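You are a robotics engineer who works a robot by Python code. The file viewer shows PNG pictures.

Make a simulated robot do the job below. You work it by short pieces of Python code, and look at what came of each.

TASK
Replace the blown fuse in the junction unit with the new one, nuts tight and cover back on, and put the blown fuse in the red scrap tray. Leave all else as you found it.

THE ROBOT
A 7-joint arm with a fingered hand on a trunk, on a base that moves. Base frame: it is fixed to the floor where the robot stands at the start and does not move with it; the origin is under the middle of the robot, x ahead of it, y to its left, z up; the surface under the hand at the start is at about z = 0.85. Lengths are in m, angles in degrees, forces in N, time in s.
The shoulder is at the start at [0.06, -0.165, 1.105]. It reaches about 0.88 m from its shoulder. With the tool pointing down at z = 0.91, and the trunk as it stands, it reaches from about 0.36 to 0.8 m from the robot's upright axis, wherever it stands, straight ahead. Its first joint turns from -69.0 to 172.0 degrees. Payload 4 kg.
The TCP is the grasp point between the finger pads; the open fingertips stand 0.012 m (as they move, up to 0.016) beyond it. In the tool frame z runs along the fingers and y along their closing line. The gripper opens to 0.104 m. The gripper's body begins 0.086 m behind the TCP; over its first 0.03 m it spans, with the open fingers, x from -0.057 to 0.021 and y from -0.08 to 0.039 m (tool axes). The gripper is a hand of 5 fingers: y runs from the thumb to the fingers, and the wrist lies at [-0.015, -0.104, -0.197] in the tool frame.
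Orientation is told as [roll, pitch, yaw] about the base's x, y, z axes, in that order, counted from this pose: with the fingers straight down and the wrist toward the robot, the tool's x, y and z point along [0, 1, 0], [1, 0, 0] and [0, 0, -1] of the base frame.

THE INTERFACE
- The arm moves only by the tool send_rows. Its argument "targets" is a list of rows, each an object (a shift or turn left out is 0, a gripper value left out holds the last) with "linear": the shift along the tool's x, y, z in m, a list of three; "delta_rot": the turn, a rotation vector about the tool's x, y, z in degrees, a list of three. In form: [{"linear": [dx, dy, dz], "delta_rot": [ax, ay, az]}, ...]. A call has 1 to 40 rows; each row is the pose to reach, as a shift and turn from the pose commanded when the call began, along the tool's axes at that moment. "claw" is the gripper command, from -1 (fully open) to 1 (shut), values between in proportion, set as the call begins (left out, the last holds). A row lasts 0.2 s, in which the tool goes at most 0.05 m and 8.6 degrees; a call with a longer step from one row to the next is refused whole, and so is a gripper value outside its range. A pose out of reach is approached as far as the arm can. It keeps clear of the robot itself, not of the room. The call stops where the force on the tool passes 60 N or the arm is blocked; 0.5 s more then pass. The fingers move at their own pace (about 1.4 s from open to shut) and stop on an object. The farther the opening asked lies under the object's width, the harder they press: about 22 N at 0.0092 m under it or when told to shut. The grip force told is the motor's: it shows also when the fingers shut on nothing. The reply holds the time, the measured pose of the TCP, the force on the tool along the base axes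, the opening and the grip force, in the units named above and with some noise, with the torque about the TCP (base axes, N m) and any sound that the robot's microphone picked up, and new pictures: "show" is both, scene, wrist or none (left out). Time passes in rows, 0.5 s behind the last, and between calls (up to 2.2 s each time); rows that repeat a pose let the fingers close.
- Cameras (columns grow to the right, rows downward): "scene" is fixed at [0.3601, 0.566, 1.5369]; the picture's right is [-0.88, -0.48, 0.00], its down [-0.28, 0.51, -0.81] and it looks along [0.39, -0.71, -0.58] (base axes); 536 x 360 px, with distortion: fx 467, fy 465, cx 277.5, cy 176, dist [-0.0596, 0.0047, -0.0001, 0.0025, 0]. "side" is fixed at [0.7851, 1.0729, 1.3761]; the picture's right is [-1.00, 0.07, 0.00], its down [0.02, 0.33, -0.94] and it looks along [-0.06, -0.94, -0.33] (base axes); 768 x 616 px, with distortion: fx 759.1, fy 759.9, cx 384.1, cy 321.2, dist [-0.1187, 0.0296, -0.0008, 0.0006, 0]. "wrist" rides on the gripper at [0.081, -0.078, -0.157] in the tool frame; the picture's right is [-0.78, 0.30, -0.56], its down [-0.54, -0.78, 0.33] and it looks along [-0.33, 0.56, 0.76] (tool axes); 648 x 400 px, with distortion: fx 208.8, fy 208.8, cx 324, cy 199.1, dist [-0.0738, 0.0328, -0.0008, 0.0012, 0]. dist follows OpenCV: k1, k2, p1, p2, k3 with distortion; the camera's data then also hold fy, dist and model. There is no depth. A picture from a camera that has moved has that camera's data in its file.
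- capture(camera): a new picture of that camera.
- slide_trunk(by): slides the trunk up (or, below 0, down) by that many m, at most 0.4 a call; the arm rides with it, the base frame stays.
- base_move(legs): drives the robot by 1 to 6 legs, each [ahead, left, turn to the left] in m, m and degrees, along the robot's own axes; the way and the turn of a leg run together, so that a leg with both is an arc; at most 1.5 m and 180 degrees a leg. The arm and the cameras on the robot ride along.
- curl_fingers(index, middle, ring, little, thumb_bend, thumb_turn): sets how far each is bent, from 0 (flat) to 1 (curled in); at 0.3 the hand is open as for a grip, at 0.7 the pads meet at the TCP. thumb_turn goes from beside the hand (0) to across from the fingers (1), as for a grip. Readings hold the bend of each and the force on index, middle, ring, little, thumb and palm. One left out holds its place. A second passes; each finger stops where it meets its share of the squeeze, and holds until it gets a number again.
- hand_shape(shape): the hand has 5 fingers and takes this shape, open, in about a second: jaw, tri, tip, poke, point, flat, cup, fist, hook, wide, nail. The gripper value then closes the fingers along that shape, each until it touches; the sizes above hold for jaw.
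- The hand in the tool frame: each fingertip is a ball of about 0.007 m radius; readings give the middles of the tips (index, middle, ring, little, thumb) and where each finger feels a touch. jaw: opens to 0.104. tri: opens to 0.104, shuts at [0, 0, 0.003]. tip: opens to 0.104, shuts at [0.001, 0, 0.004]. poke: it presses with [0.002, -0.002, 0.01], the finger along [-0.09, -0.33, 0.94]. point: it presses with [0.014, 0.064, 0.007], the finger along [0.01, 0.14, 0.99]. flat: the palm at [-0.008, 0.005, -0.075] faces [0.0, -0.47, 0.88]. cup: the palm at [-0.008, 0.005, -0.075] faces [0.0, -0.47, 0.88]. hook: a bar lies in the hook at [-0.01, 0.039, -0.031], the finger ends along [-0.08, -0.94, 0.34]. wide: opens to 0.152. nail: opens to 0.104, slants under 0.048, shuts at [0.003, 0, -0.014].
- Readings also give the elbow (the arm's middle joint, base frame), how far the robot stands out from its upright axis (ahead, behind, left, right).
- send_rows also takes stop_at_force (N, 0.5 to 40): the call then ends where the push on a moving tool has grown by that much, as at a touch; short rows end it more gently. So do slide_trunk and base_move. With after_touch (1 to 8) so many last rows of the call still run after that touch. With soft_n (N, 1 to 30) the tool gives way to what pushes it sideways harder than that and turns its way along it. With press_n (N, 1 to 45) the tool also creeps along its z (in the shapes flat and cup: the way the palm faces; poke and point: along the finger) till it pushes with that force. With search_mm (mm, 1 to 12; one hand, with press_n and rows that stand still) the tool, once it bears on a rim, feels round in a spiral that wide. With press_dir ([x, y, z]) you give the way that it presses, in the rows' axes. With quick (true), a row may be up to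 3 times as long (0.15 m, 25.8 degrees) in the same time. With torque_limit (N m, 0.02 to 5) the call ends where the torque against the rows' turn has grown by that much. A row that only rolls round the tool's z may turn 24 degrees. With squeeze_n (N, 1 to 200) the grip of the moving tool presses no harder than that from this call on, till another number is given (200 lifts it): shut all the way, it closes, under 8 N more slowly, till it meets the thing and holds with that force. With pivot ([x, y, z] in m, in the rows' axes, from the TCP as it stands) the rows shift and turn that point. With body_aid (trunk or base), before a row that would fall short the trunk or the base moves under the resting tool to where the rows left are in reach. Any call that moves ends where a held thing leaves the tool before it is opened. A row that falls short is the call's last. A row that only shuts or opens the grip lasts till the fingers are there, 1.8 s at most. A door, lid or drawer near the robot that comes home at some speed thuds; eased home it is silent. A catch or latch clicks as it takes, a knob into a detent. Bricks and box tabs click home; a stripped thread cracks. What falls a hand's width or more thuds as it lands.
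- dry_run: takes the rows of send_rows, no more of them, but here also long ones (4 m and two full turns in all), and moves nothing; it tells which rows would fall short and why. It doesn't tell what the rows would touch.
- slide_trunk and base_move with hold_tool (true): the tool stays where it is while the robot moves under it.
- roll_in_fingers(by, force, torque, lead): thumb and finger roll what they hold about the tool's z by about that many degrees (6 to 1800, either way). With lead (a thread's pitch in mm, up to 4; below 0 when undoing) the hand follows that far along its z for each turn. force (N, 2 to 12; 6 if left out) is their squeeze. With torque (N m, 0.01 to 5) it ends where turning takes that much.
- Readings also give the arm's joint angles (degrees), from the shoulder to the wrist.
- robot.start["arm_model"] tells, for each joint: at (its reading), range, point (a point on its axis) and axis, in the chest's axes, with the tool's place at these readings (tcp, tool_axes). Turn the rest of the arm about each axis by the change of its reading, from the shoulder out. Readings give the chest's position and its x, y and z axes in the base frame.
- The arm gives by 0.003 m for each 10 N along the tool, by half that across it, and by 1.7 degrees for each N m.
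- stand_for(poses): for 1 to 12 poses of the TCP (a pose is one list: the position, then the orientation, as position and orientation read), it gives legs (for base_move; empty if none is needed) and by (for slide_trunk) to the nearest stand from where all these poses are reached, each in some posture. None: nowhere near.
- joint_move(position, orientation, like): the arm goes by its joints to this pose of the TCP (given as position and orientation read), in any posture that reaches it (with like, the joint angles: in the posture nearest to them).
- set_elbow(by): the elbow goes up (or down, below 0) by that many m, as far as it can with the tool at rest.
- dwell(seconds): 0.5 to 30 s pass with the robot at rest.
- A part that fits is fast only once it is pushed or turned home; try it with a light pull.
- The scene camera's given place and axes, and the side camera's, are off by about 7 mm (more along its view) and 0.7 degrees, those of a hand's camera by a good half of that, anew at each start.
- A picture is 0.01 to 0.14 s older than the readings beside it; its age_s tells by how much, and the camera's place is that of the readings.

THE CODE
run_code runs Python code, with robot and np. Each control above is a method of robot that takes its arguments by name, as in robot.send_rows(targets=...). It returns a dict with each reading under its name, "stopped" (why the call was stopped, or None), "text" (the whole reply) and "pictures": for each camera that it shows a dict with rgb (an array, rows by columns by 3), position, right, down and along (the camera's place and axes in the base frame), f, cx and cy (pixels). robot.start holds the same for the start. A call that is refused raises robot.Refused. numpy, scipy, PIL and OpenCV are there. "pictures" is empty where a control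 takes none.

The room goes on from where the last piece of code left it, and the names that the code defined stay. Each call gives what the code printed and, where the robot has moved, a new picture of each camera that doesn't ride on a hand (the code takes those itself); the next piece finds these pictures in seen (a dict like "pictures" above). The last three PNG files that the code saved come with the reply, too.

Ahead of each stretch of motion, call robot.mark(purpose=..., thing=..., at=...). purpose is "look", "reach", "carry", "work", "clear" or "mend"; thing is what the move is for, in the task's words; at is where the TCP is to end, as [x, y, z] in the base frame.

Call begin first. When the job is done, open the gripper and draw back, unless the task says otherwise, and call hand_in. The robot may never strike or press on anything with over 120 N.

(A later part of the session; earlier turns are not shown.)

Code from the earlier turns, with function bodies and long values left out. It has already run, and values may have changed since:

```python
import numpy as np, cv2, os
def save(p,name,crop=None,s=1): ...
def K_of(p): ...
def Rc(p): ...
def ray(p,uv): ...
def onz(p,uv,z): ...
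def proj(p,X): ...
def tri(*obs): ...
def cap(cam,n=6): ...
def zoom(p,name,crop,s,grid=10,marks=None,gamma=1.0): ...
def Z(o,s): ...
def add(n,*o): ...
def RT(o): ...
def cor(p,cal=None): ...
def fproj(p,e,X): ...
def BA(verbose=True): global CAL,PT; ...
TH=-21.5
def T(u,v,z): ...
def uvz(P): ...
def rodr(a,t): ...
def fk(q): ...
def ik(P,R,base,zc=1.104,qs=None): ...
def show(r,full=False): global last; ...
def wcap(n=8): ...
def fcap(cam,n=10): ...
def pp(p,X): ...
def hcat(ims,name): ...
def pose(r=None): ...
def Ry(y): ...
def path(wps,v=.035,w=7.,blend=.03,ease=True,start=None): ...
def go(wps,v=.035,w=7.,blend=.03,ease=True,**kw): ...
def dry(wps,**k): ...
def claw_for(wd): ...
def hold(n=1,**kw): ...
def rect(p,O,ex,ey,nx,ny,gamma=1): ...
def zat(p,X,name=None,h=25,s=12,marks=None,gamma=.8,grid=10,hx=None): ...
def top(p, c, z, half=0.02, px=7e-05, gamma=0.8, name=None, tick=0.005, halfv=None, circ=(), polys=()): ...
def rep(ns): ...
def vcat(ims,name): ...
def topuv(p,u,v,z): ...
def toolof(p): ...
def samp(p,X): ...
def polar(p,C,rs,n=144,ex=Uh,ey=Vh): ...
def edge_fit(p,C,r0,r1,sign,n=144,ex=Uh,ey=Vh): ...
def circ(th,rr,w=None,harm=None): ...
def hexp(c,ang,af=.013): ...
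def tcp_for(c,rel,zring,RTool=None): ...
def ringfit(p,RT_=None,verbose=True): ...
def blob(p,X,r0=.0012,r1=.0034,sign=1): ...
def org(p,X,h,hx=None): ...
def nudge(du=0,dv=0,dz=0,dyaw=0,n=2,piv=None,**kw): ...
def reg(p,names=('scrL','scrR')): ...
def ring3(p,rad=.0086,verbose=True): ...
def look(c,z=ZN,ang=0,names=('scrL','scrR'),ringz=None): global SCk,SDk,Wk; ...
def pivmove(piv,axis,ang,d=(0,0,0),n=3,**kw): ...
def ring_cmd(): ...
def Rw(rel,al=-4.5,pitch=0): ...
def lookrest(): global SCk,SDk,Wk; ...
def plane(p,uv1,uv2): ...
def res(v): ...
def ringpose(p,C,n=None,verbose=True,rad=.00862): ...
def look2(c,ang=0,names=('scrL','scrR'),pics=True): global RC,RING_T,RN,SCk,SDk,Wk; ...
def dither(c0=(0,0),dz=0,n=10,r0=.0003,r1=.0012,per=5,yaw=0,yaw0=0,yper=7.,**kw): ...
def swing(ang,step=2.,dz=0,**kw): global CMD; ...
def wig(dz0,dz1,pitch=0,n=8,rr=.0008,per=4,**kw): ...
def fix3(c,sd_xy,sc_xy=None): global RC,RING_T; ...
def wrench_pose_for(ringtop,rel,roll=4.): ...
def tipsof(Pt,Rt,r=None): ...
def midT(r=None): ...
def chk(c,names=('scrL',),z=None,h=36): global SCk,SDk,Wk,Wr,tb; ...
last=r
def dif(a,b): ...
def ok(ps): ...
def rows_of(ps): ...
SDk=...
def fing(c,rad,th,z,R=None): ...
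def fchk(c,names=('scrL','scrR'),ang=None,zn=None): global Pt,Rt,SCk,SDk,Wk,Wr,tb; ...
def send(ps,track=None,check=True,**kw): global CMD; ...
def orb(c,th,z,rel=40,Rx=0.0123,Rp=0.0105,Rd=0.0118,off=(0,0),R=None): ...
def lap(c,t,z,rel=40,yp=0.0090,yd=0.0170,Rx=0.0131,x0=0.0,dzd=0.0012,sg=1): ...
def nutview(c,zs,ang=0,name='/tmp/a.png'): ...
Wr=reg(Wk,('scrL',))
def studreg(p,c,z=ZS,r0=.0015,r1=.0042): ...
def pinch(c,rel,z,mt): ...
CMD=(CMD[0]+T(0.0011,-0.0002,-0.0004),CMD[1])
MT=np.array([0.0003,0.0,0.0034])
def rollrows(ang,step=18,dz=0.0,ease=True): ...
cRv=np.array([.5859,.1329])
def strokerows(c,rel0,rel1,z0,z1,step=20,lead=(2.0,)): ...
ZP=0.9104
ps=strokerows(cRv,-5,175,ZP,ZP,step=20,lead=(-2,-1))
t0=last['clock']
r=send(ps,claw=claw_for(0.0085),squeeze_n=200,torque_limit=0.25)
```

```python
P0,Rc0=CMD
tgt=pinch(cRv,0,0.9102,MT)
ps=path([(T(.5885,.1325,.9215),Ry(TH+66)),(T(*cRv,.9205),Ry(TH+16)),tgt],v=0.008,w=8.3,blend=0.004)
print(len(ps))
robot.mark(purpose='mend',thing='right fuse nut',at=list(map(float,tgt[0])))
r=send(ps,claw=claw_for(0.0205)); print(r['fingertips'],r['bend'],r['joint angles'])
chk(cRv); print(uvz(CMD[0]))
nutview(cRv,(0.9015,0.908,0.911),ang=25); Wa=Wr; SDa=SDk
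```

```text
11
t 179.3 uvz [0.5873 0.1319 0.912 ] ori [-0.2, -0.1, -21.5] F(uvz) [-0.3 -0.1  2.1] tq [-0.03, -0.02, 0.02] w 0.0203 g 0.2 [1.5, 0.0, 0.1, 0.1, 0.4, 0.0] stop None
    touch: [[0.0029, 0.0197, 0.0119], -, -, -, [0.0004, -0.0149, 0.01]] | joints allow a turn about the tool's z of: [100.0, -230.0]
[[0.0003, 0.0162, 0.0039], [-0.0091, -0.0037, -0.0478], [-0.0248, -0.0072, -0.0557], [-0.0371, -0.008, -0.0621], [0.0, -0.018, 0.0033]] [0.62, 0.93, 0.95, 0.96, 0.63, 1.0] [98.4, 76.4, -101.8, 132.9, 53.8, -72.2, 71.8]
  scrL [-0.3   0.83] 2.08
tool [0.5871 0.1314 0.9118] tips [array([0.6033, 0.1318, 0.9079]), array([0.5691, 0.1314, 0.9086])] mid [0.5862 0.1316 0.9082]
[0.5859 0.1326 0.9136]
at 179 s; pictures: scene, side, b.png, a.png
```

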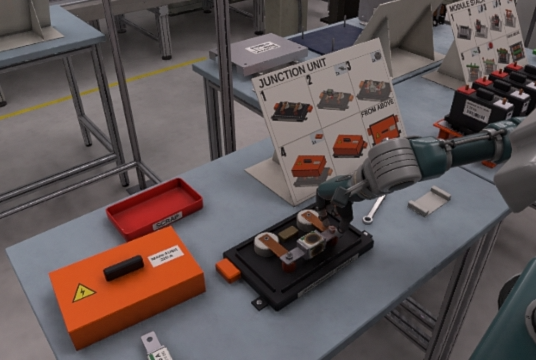

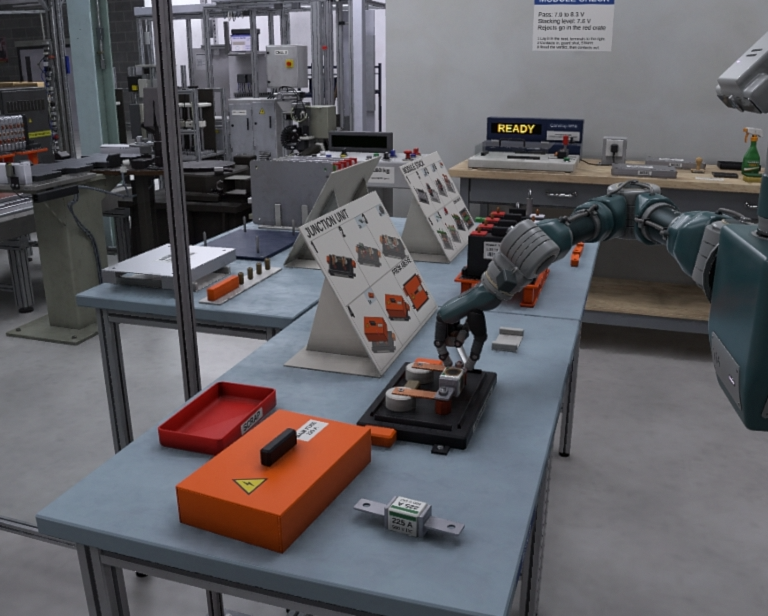

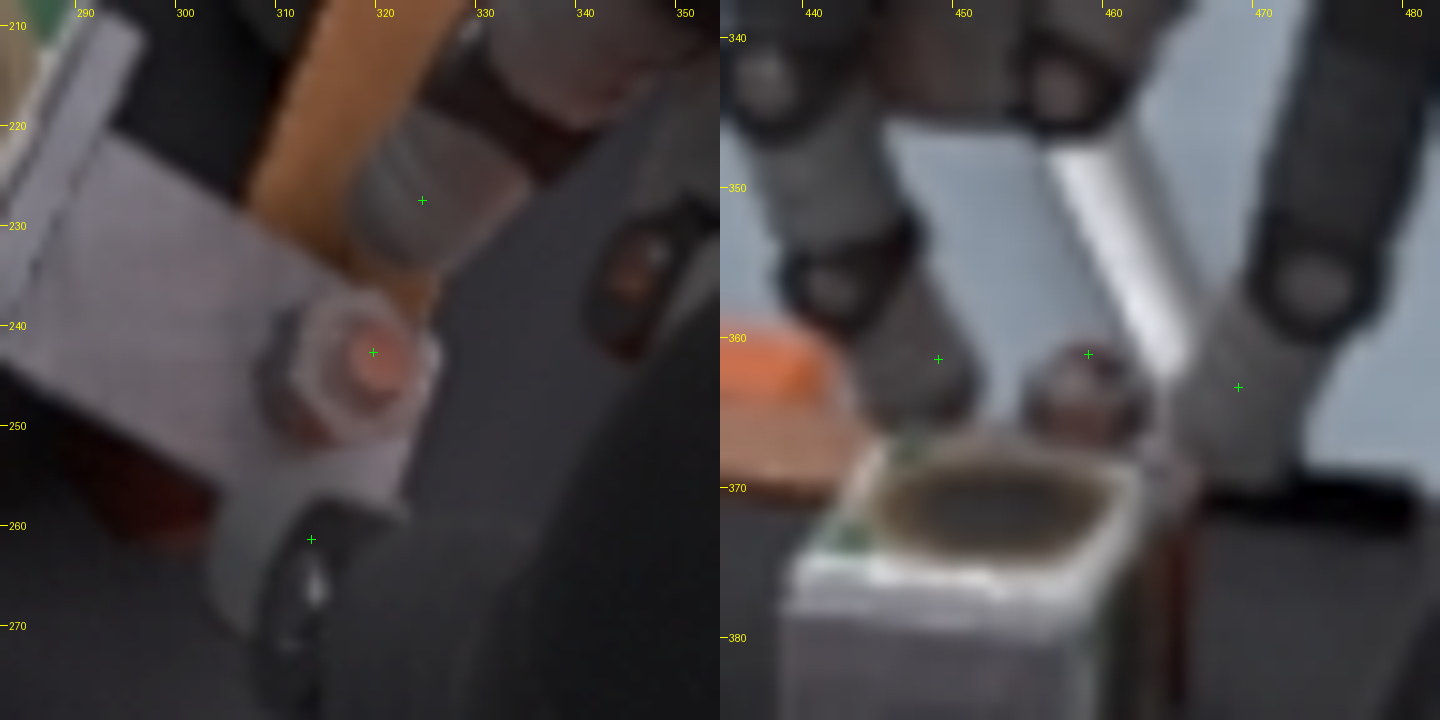

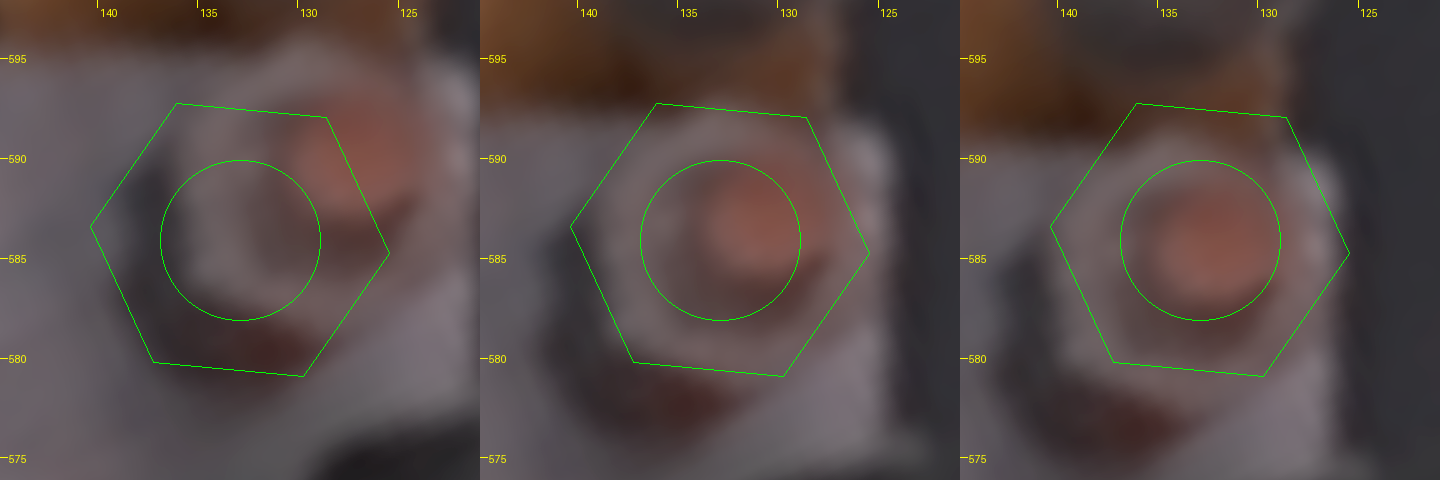

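```python
CMD=(T(.5872,.1317,.9114),CMD[1])
def rub(cen,phi,z,sg=1,Ay=0.0125,Ax=0.0095,rel=0):
    """sg=1 undoes (nut counter-clockwise from above), -1 does up"""
    p=np.radians(phi); S=lambda x,e:np.sign(x)*abs(x)**e
    y=-Ay*S(np.sin(p),0.7); x=-sg*Ax*S(np.cos(p),0.8); a=np.radians(rel)
    return (T(cen[0]+y*np.cos(a)-x*np.sin(a),cen[1]+y*np.sin(a)+x*np.cos(a),z),Ry(TH+rel))
HC=np.array([.5865,.1324]); ZT=0.9137
def brief(r):
    t=np.array(r['fingertips'])
    print('   tips',t[0],t[4],'w',r['gripper_width'])
robot.mark(purpose='work',thing='right fuse nut',at=list(map(float,T(*HC,ZT))))
r=send([(T(HC[0],HC[1]-.005,ZT),Ry(TH))]+[rub(HC,p,ZT) for p in (0,30,60,90)]); brief(r)
Wk=wcap(4); A1=top(reg(Wk,('scrL',)),cRv,0.908,half=0.016,px=6e-5)
r=send([rub(HC,p,ZT) for p in range(120,271,30)]); brief(r)
Wk=wcap(4); A2=top(reg(Wk,('scrL',)),cRv,0.908,half=0.016,px=6e-5)
hcat([top(Wa,cRv,0.908,half=0.016,px=6e-5),A1,A2],'/tmp/a.png')
```

```text
t 180.8 uvz [0.5763 0.1308 0.9129] ori [-0.4, 0.0, -21.7] F(uvz) [ 2.7 -2.7  2.5] tq [-0.01, -0.03, -0.06] w 0.0191 g 0.0 [5.6, 0.0, 0.0, 0.1, 0.0, 0.0] stop None
    touch: [[0.0009, 0.0174, 0.0063], -, -, -, -] | joints allow a turn about the tool's z of: [100.0, -230.0]
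   tips [-0.0003  0.0213  0.0052] [ 0.     -0.018   0.0033] w 0.0191
  scrL [0.34 0.58] 1.95
t 182.5 uvz [0.5982 0.1343 0.9127] ori [0.1, 0.5, -21.4] F(uvz) [-4.8  3.6  1.3] tq [0.06, 0.05, -0.08] w 0.0225 g 0.1 [0.0, 0.0, 0.0, 0.1, 7.1, 0.1] stop None
    touch: [-, -, -, -, [0.0012, -0.0184, 0.0046]] | joints allow a turn about the tool's z of: [110.0, -230.0]
   tips [0.0002 0.0177 0.0044] [ 0.0025 -0.0235  0.005 ] w 0.0225
  scrL [-0.5  -0.35] 2.0
at 183 s; pictures: scene, side, a.png
```

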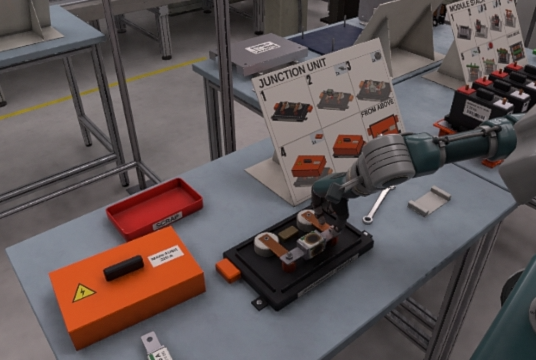

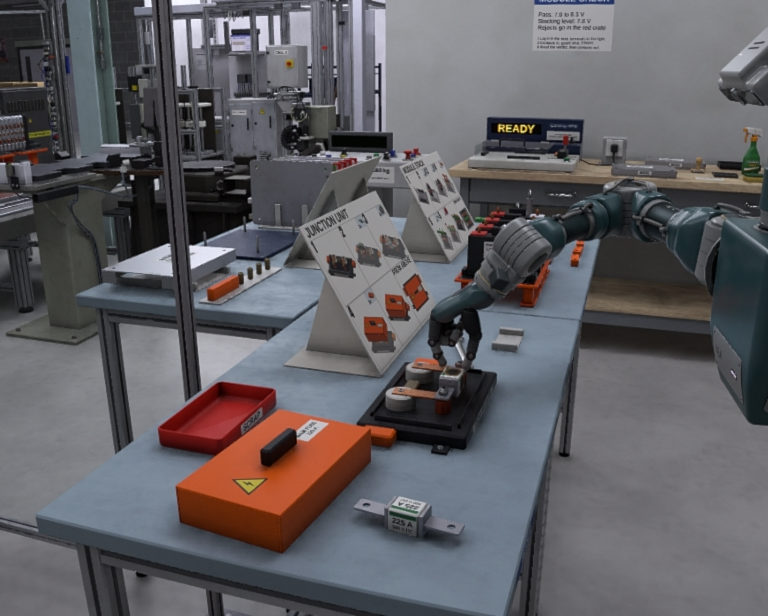

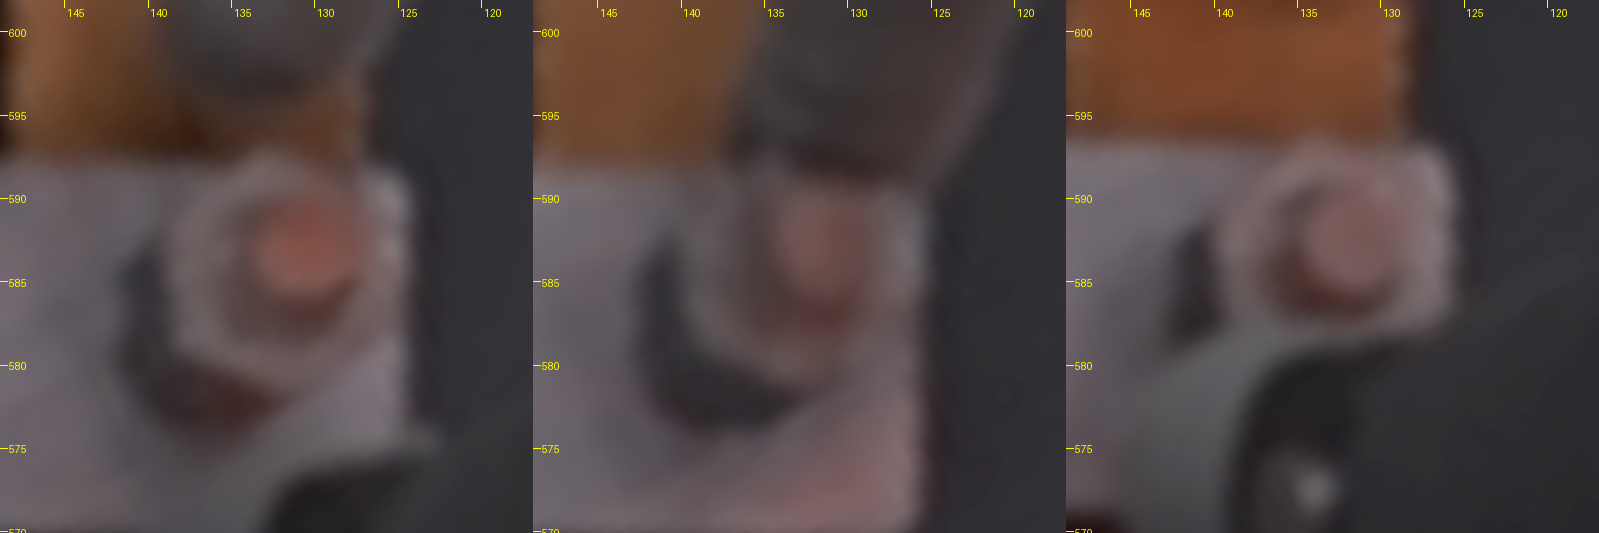

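```python
ps=[rub(HC,p,ZT+0.0004*(p-270)/360,Ay=0.0145,Ax=0.0105) for p in range(300,360*4+1,30)]
ps+=[(T(HC[0],HC[1],uvz(ps[-1][0])[2]),Ry(TH))]
print(len(ps))
r=send(ps); brief(r)
chk(cRv); nutview(cRv,(0.908,0.910,0.912),ang=0)
```

```text
40
t 191.9 uvz [0.5872 0.1323 0.913 ] ori [-0.1, 0.3, -21.4] F(uvz) [-0.1 -0.1  1.2] tq [0.0, 0.02, 0.02] w 0.0216 g 0.0 [0.0, 0.0, 0.0, 0.0, 0.0, 0.1] stop None
    joints allow a turn about the tool's z of: [100.0, -230.0]
   tips [0.0002 0.0177 0.0044] [ 0.0001 -0.0173  0.0033] w 0.0216
  scrL [0.82 0.56] 2.02
tool [0.5871 0.1313 0.9125] tips [array([0.6048, 0.1315, 0.908 ]), array([0.5698, 0.1313, 0.9093])] mid [0.5873 0.1314 0.9086]
at 192 s; pictures: scene, side, b.png, a.png
```

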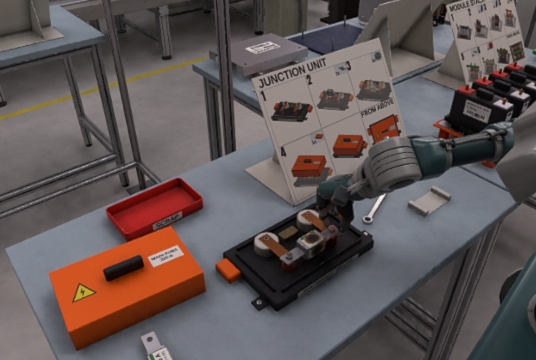

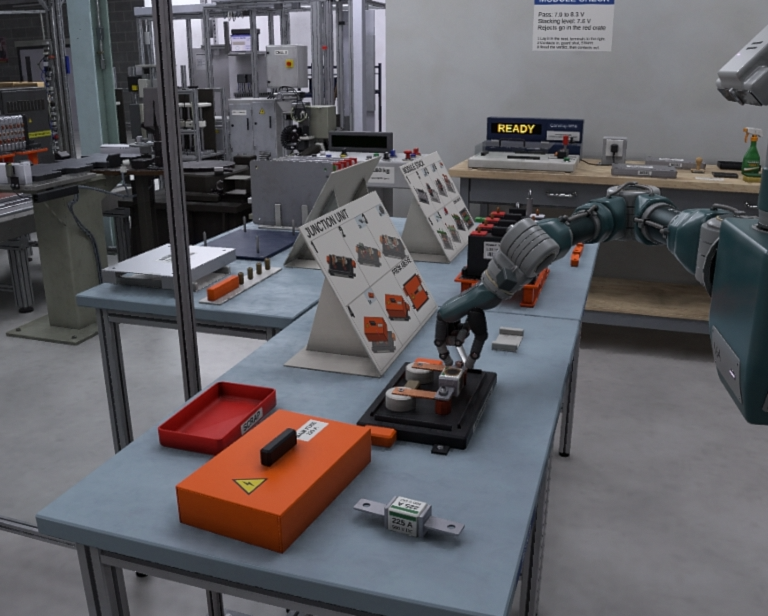

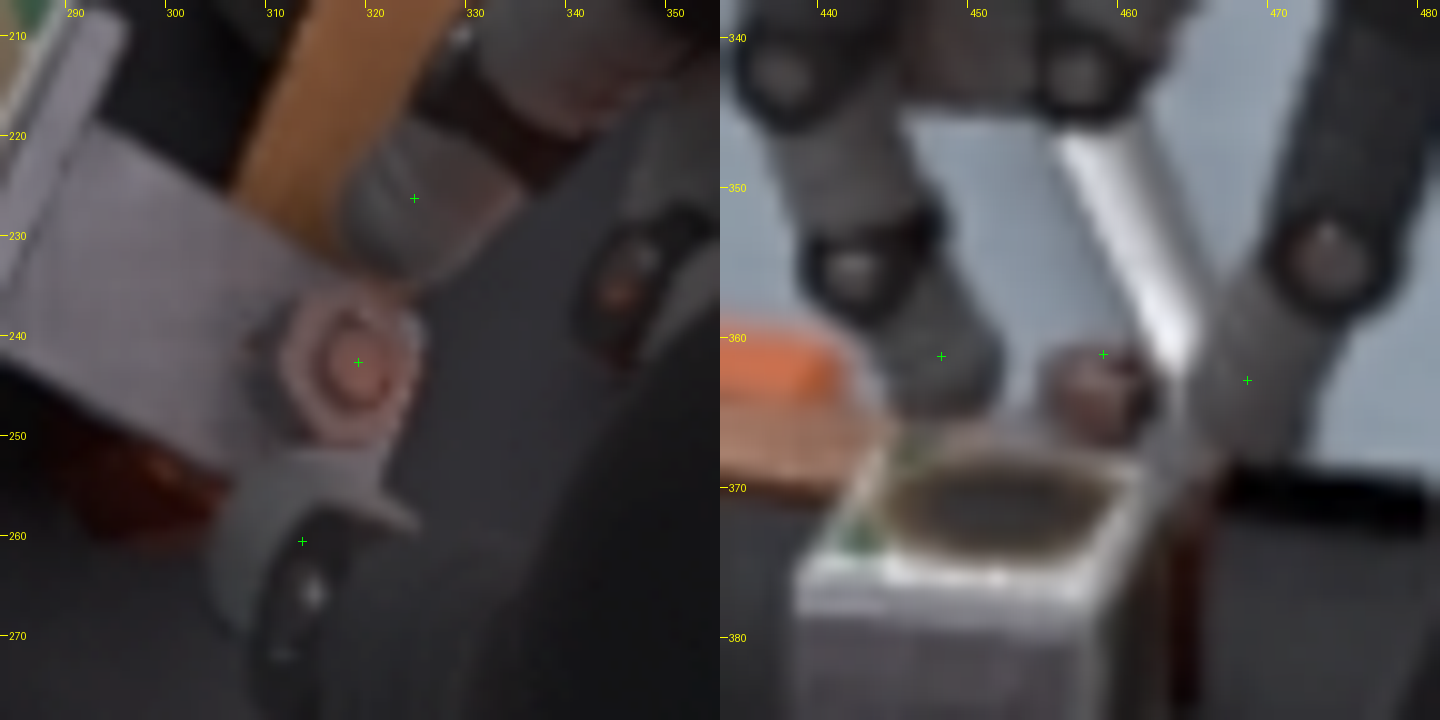

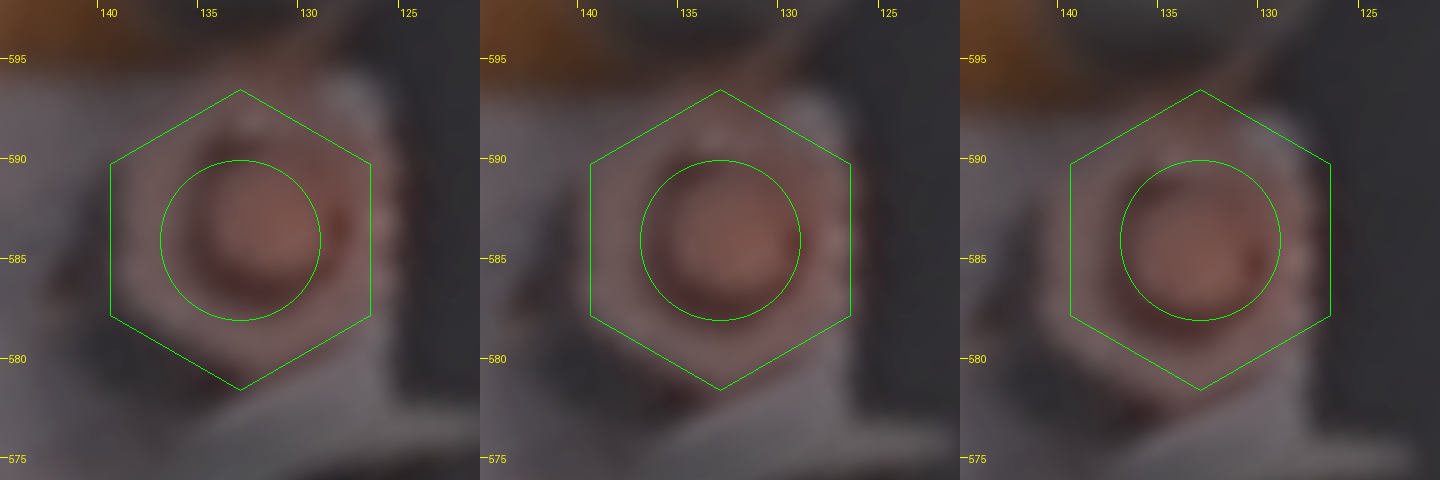

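```python
CMD=(CMD[0]+T(0.0005,-0.0004,-0.0018),CMD[1])
def laps(cen,n,z0,z1,sg=1,Ay=0.0145,Ax=0.012,step=30,rel=0,end=True):
    ph=np.arange(0,360*n+1,step)
    ps=[rub(cen,p,z0+(z1-z0)*p/(360*n),sg,Ay,Ax,rel) for p in ph]
    if end: ps.append((T(cen[0],cen[1],z1),Ry(TH+rel)))
    return ps
HC=np.array([.5861,.1327])
ps=laps(HC,3,0.9142,0.9160)
r=send(ps); brief(r)
chk(cRv); nutview(cRv,(0.911,0.9125,0.914),ang=0)
```

```text
t 200.0 uvz [0.5854 0.1334 0.917 ] ori [-0.2, 0.5, -21.3] F(uvz) [0.6 1.  0.7] tq [-0.04, -0.01, -0.02] w 0.02 g 0.1 [0.0, 0.1, 0.0, 0.0, 0.1, 0.0] stop None
    joints allow a turn about the tool's z of: [100.0, -230.0]
   tips [0.0002 0.0177 0.0044] [ 0.0001 -0.0176  0.0028] w 0.02
  scrL [-0.96 -0.45] 2.12
tool [0.5869 0.1326 0.9159] tips [array([0.6046, 0.1329, 0.9114]), array([0.5693, 0.1327, 0.9132])] mid [0.5869 0.1328 0.9123]
at 200 s; pictures: scene, side, b.png, a.png
```

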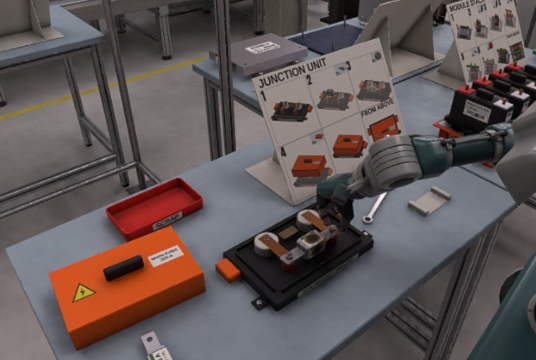

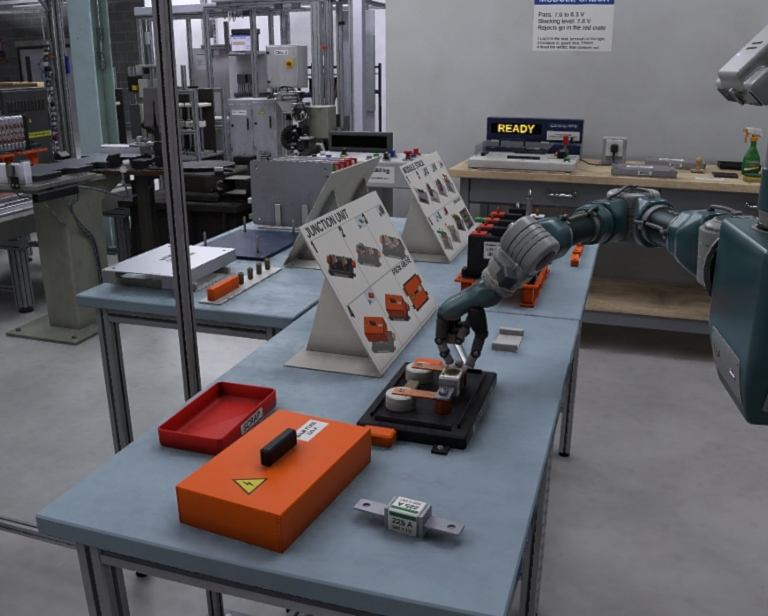

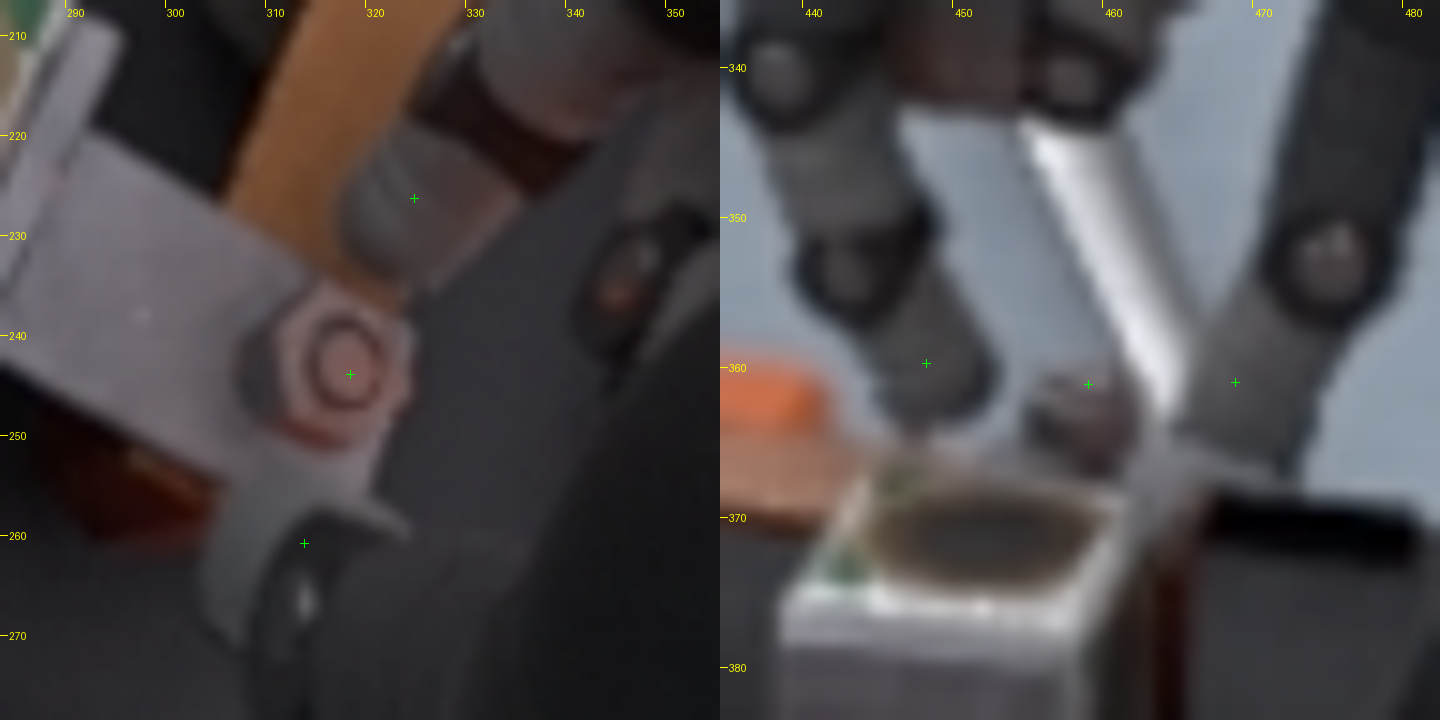

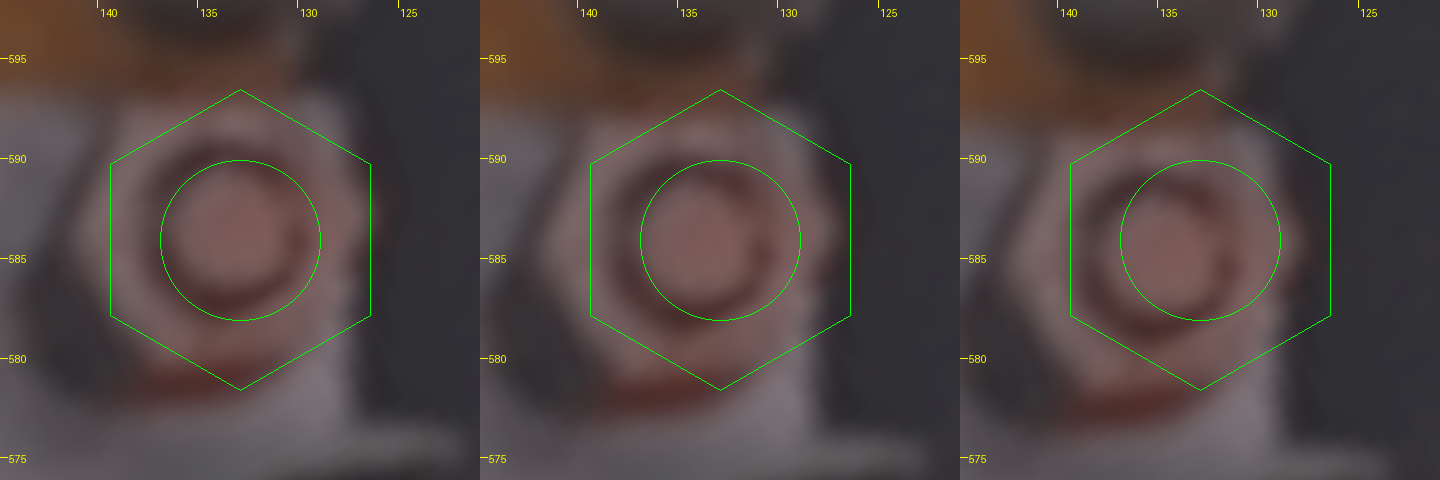

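```python
tg=(T(.5860,.1330,0.9128),Ry(TH))
r=send([tg]); 
r=send([tg],claw=1,squeeze_n=5); brief(r)
ps=[(tg[0]+np.array([0,0,0.001*k]),tg[1]) for k in range(1,5)]
r=send(ps,stop_at_force=3.0); brief(r)
chk(cRv); nutview(cRv,(0.911,0.9125,0.914),ang=30)
```

```text
t 200.4 uvz [0.5854 0.1321 0.9128] ori [-0.2, 0.5, -21.3] F(uvz) [ 0.2 -0.9 -0.3] tq [0.0, 0.0, 0.01] w 0.0202 g 0.1 [0.0, 0.0, 0.0, 0.1, 0.0, 0.1] stop None
    joints allow a turn about the tool's z of: [100.0, -230.0]
t 201.7 uvz [0.5855 0.1321 0.9131] ori [-0.1, 0.3, -21.4] F(uvz) [1.6 0.4 0.1] tq [0.0, -0.02, -0.02] w 0.0086 g 5.0 [6.2, 0.0, 0.1, 0.0, 4.8, 0.1] stop None
    mean force: [0.23, -0.21, 0.16] | touch: [[0.0003, 0.008, 0.0061], -, -, -, [-0.0001, -0.0059, 0.0028]] | joints allow a turn about the tool's z of: [100.0, -230.0]
   tips [0.0011 0.0109 0.004 ] [-0.0001 -0.0126  0.003 ] w 0.0086
t 202.9 uvz [0.5852 0.1316 0.9169] ori [-0.2, 0.3, -21.4] F(uvz) [ 0.9 -0.8 -0.9] tq [-0.01, 0.02, -0.03] w 0.0089 g 4.6 [5.7, 0.1, 0.1, 0.1, 4.4, 0.1] stop None
    touch: [[0.0, 0.0058, 0.0042], -, -, -, [-0.0001, -0.0054, 0.0028]] | joints allow a turn about the tool's z of: [100.0, -230.0]
   tips [0.0011 0.0109 0.004 ] [-0.0001 -0.0126  0.003 ] w 0.0089
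  scrL [-0.93 -0.32] 2.07
tool [0.5865 0.1326 0.916 ] tips [array([0.5974, 0.1337, 0.9119]), array([0.5739, 0.1324, 0.9131])] mid [0.5857 0.1331 0.9125]
at 203 s; pictures: scene, side, b.png, a.png
```

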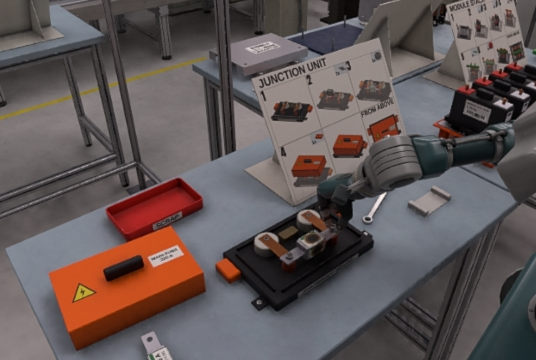

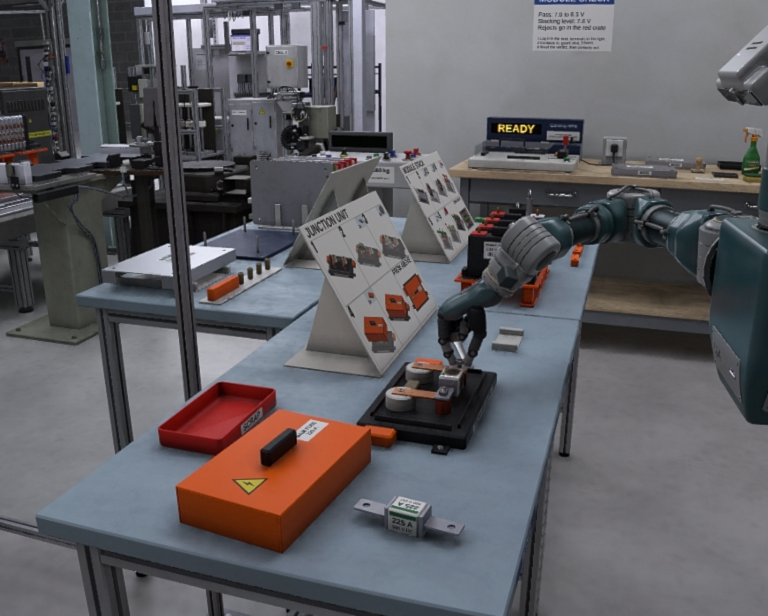

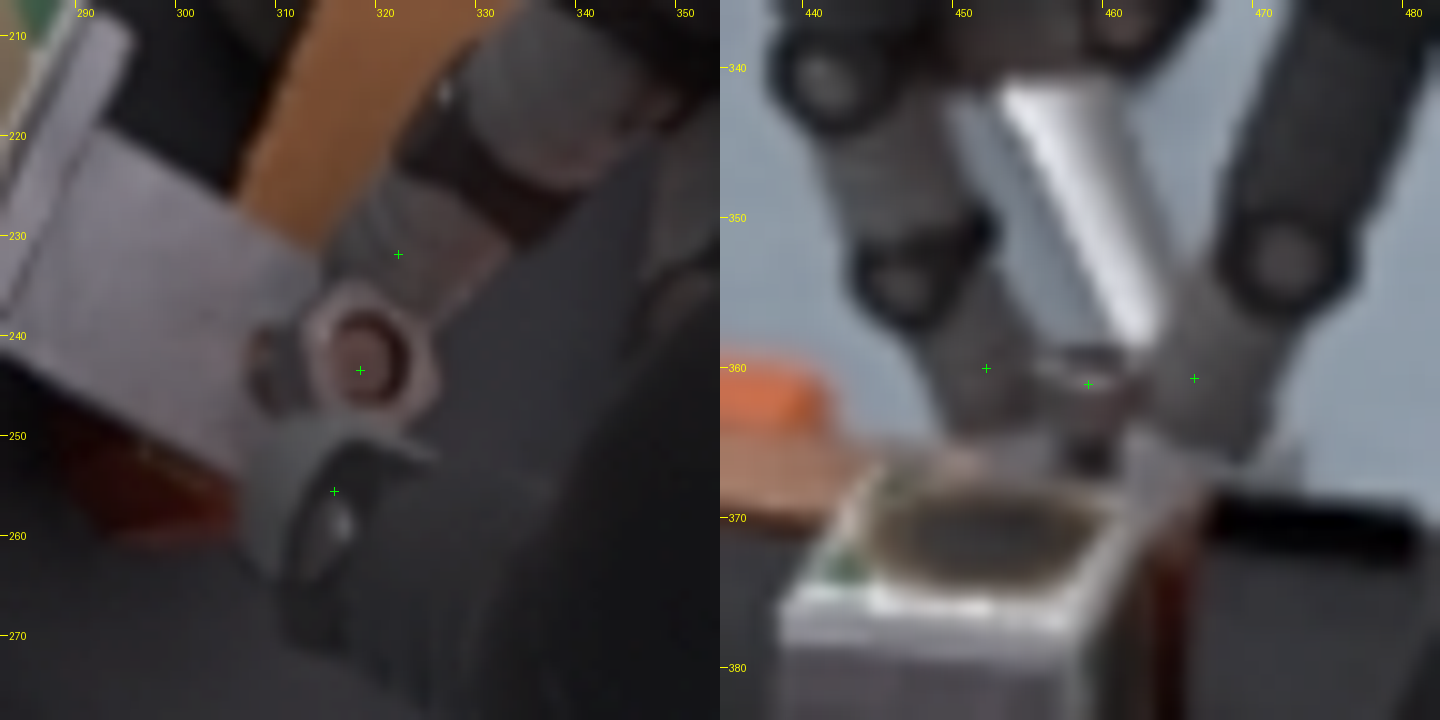

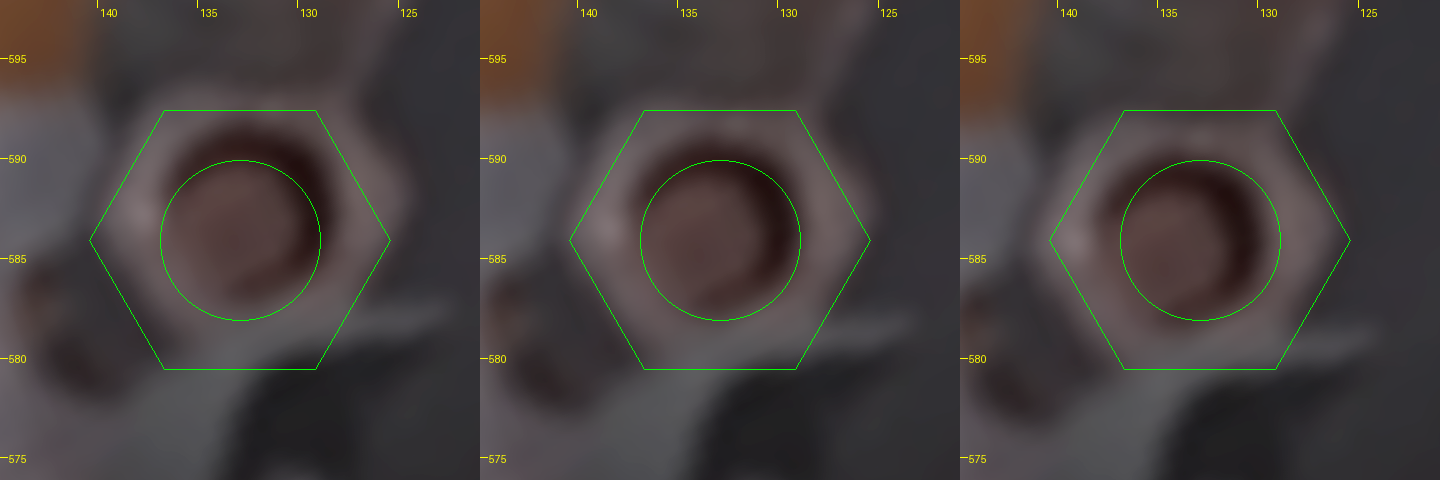

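```python
P0,Rc0=CMD
NR_SPOT=np.array([.505,-.005])
ps=[(P0+np.array([0,0,dz]),Rc0) for dz in (0.003,0.007,0.013)]
ps+=path([(T(.545,.05,.928),Ry(TH)),(T(.507,-.002,.895),Ry(TH)),(T(*NR_SPOT,.8675),Ry(TH))],v=0.028,blend=0.02,start=ps[-1])
print(len(ps))
robot.mark(purpose='carry',thing='right fuse nut',at=list(map(float,T(*NR_SPOT,.862))))
r=send(ps); brief(r)
P0,Rc0=CMD
r=send([(P0-np.array([0,0,0.0015*k]),Rc0) for k in range(1,7)],stop_at_force=1.5); brief(r)
chk(NR_SPOT,names=(),z=.855)
```

```text
11
t 206.3 uvz [ 0.5055 -0.0055  0.8692] ori [-0.2, 0.3, -21.4] F(uvz) [ 0.1 -0.9  0.3] tq [-0.01, 0.01, -0.03] w 0.0071 g 5.0 [5.0, 0.0, 0.1, 0.1, 5.0, 0.1] stop None
    touch: [[0.0006, 0.0071, 0.0035], -, -, -, [0.0012, -0.0059, 0.0024]] | joints allow a turn about the tool's z of: [110.0, -220.0]
   tips [0.0013 0.0104 0.0049] [ 0.0014 -0.0118  0.0033] w 0.0071
t 208.0 uvz [ 0.5055 -0.0054  0.8618] ori [-0.2, 0.3, -21.4] F(uvz) [-0.6  0.7  0.7] tq [-0.05, 0.03, 0.02] w 0.0071 g 5.1 [6.7, 0.0, 0.0, 0.0, 5.5, 0.0] stop stopped in row 6: the force on the tool changed by as much as was asked; the commanded pose now lies on the row's line, as far along as the tool got
    touch: [[0.0016, 0.0074, 0.0061], -, -, -, [0.001, -0.0061, 0.0035]] | joints allow a turn about the tool's z of: [110.0, -220.0] | stopped in row 6: the force on the tool changed by as much as was asked; the commanded pose now lies on the row's line, as far along as the tool got
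   tips [0.0013 0.0109 0.0045] [ 0.0014 -0.0118  0.0033] w 0.0071
tool [ 0.5049 -0.0062  0.8639] tips [array([ 0.5158, -0.0049,  0.8594]), array([ 0.4931, -0.0049,  0.8607])] mid [ 0.5044 -0.0049  0.86  ]
at 208 s; pictures: scene, side, b.png
```

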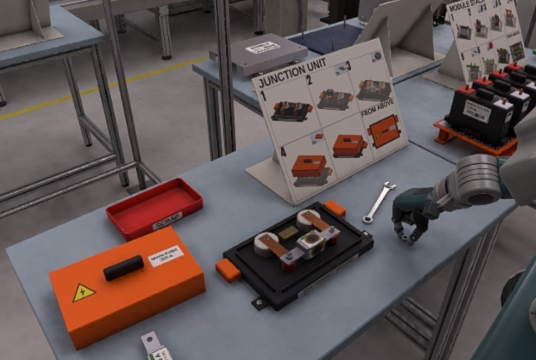

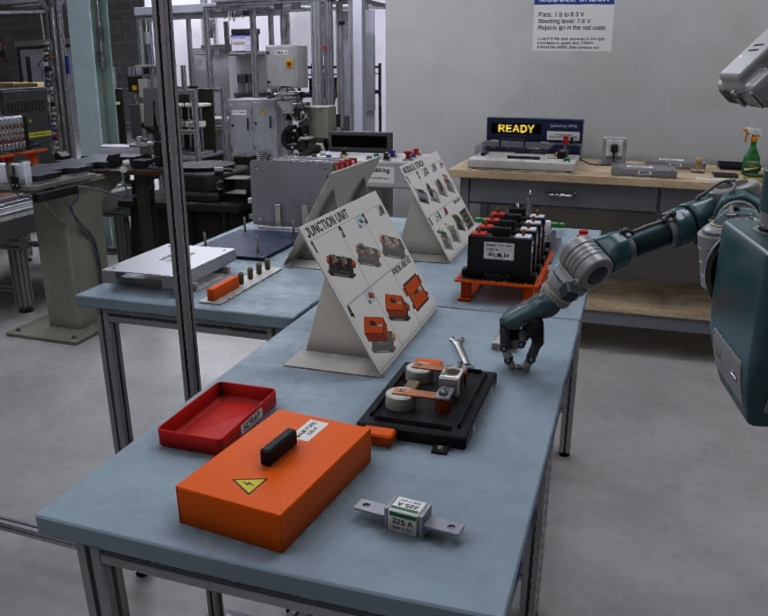

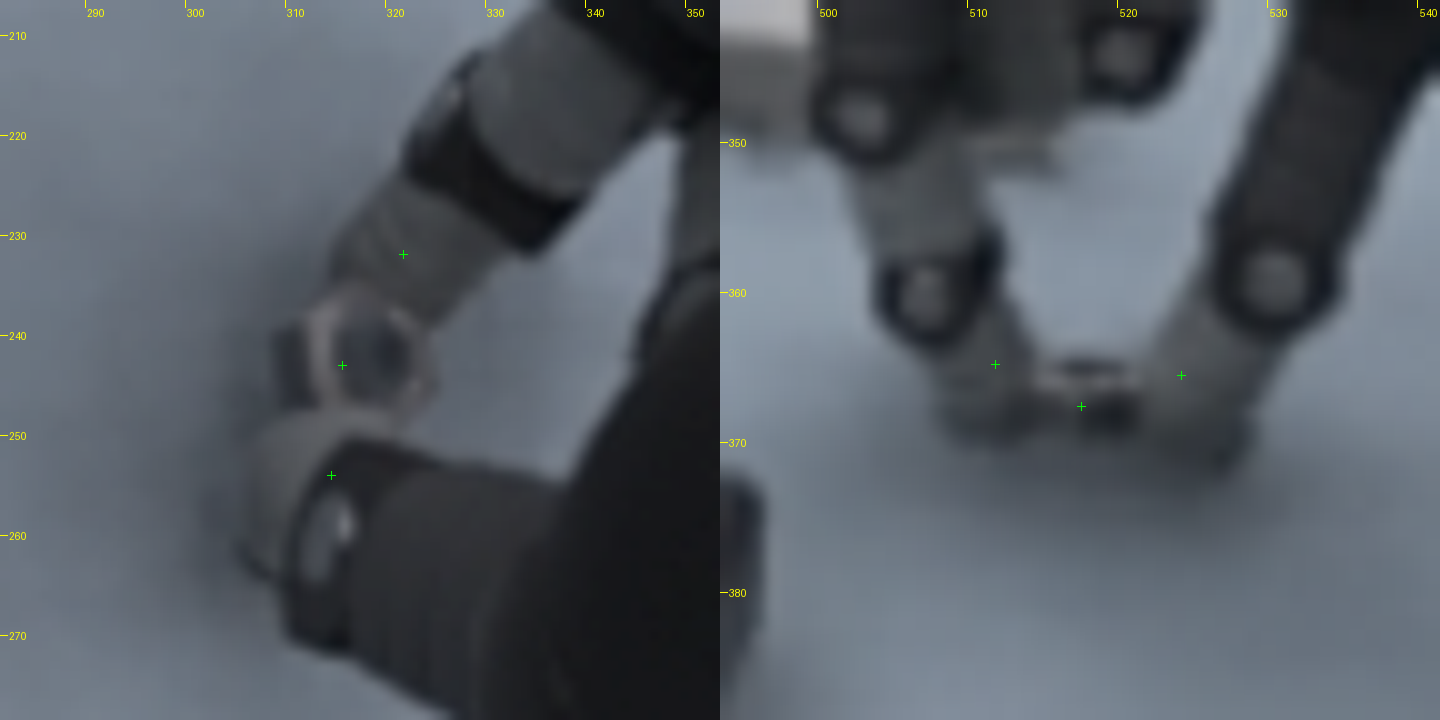

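```python
P0,Rc0=CMD
robot.mark(purpose='clear',thing='right fuse nut',at=list(map(float,P0+np.array([0,0,.03]))))
r=send([(P0+np.array([0,0,0.0008]),Rc0),(P0+np.array([0,0,0.0012]),Rc0)],claw=claw_for(0.0205),squeeze_n=200); brief(r)
chk(NR_SPOT,names=(),z=.855); WNR=Wk
nutview(NR_SPOT,(0.849,0.8555),ang=30)
```

```text
t 210.3 uvz [ 0.5053 -0.0055  0.8639] ori [-0.2, 0.3, -21.4] F(uvz) [0.4 0.3 0.4] tq [0.01, 0.02, -0.01] w 0.0171 g 0.0 [0.1, 0.0, 0.1, 0.1, 0.0, 0.0] stop None
    joints allow a turn about the tool's z of: [110.0, -220.0]
   tips [-0.0006  0.0171  0.0042] [ 0.0002 -0.0173  0.0034] w 0.0171
tool [ 0.5062 -0.0065  0.8645] tips [array([ 0.5232, -0.0071,  0.8602]), array([ 0.4888, -0.0064,  0.8612])] mid [ 0.506  -0.0067  0.8607]
at 210 s; pictures: scene, side, b.png, a.png
```

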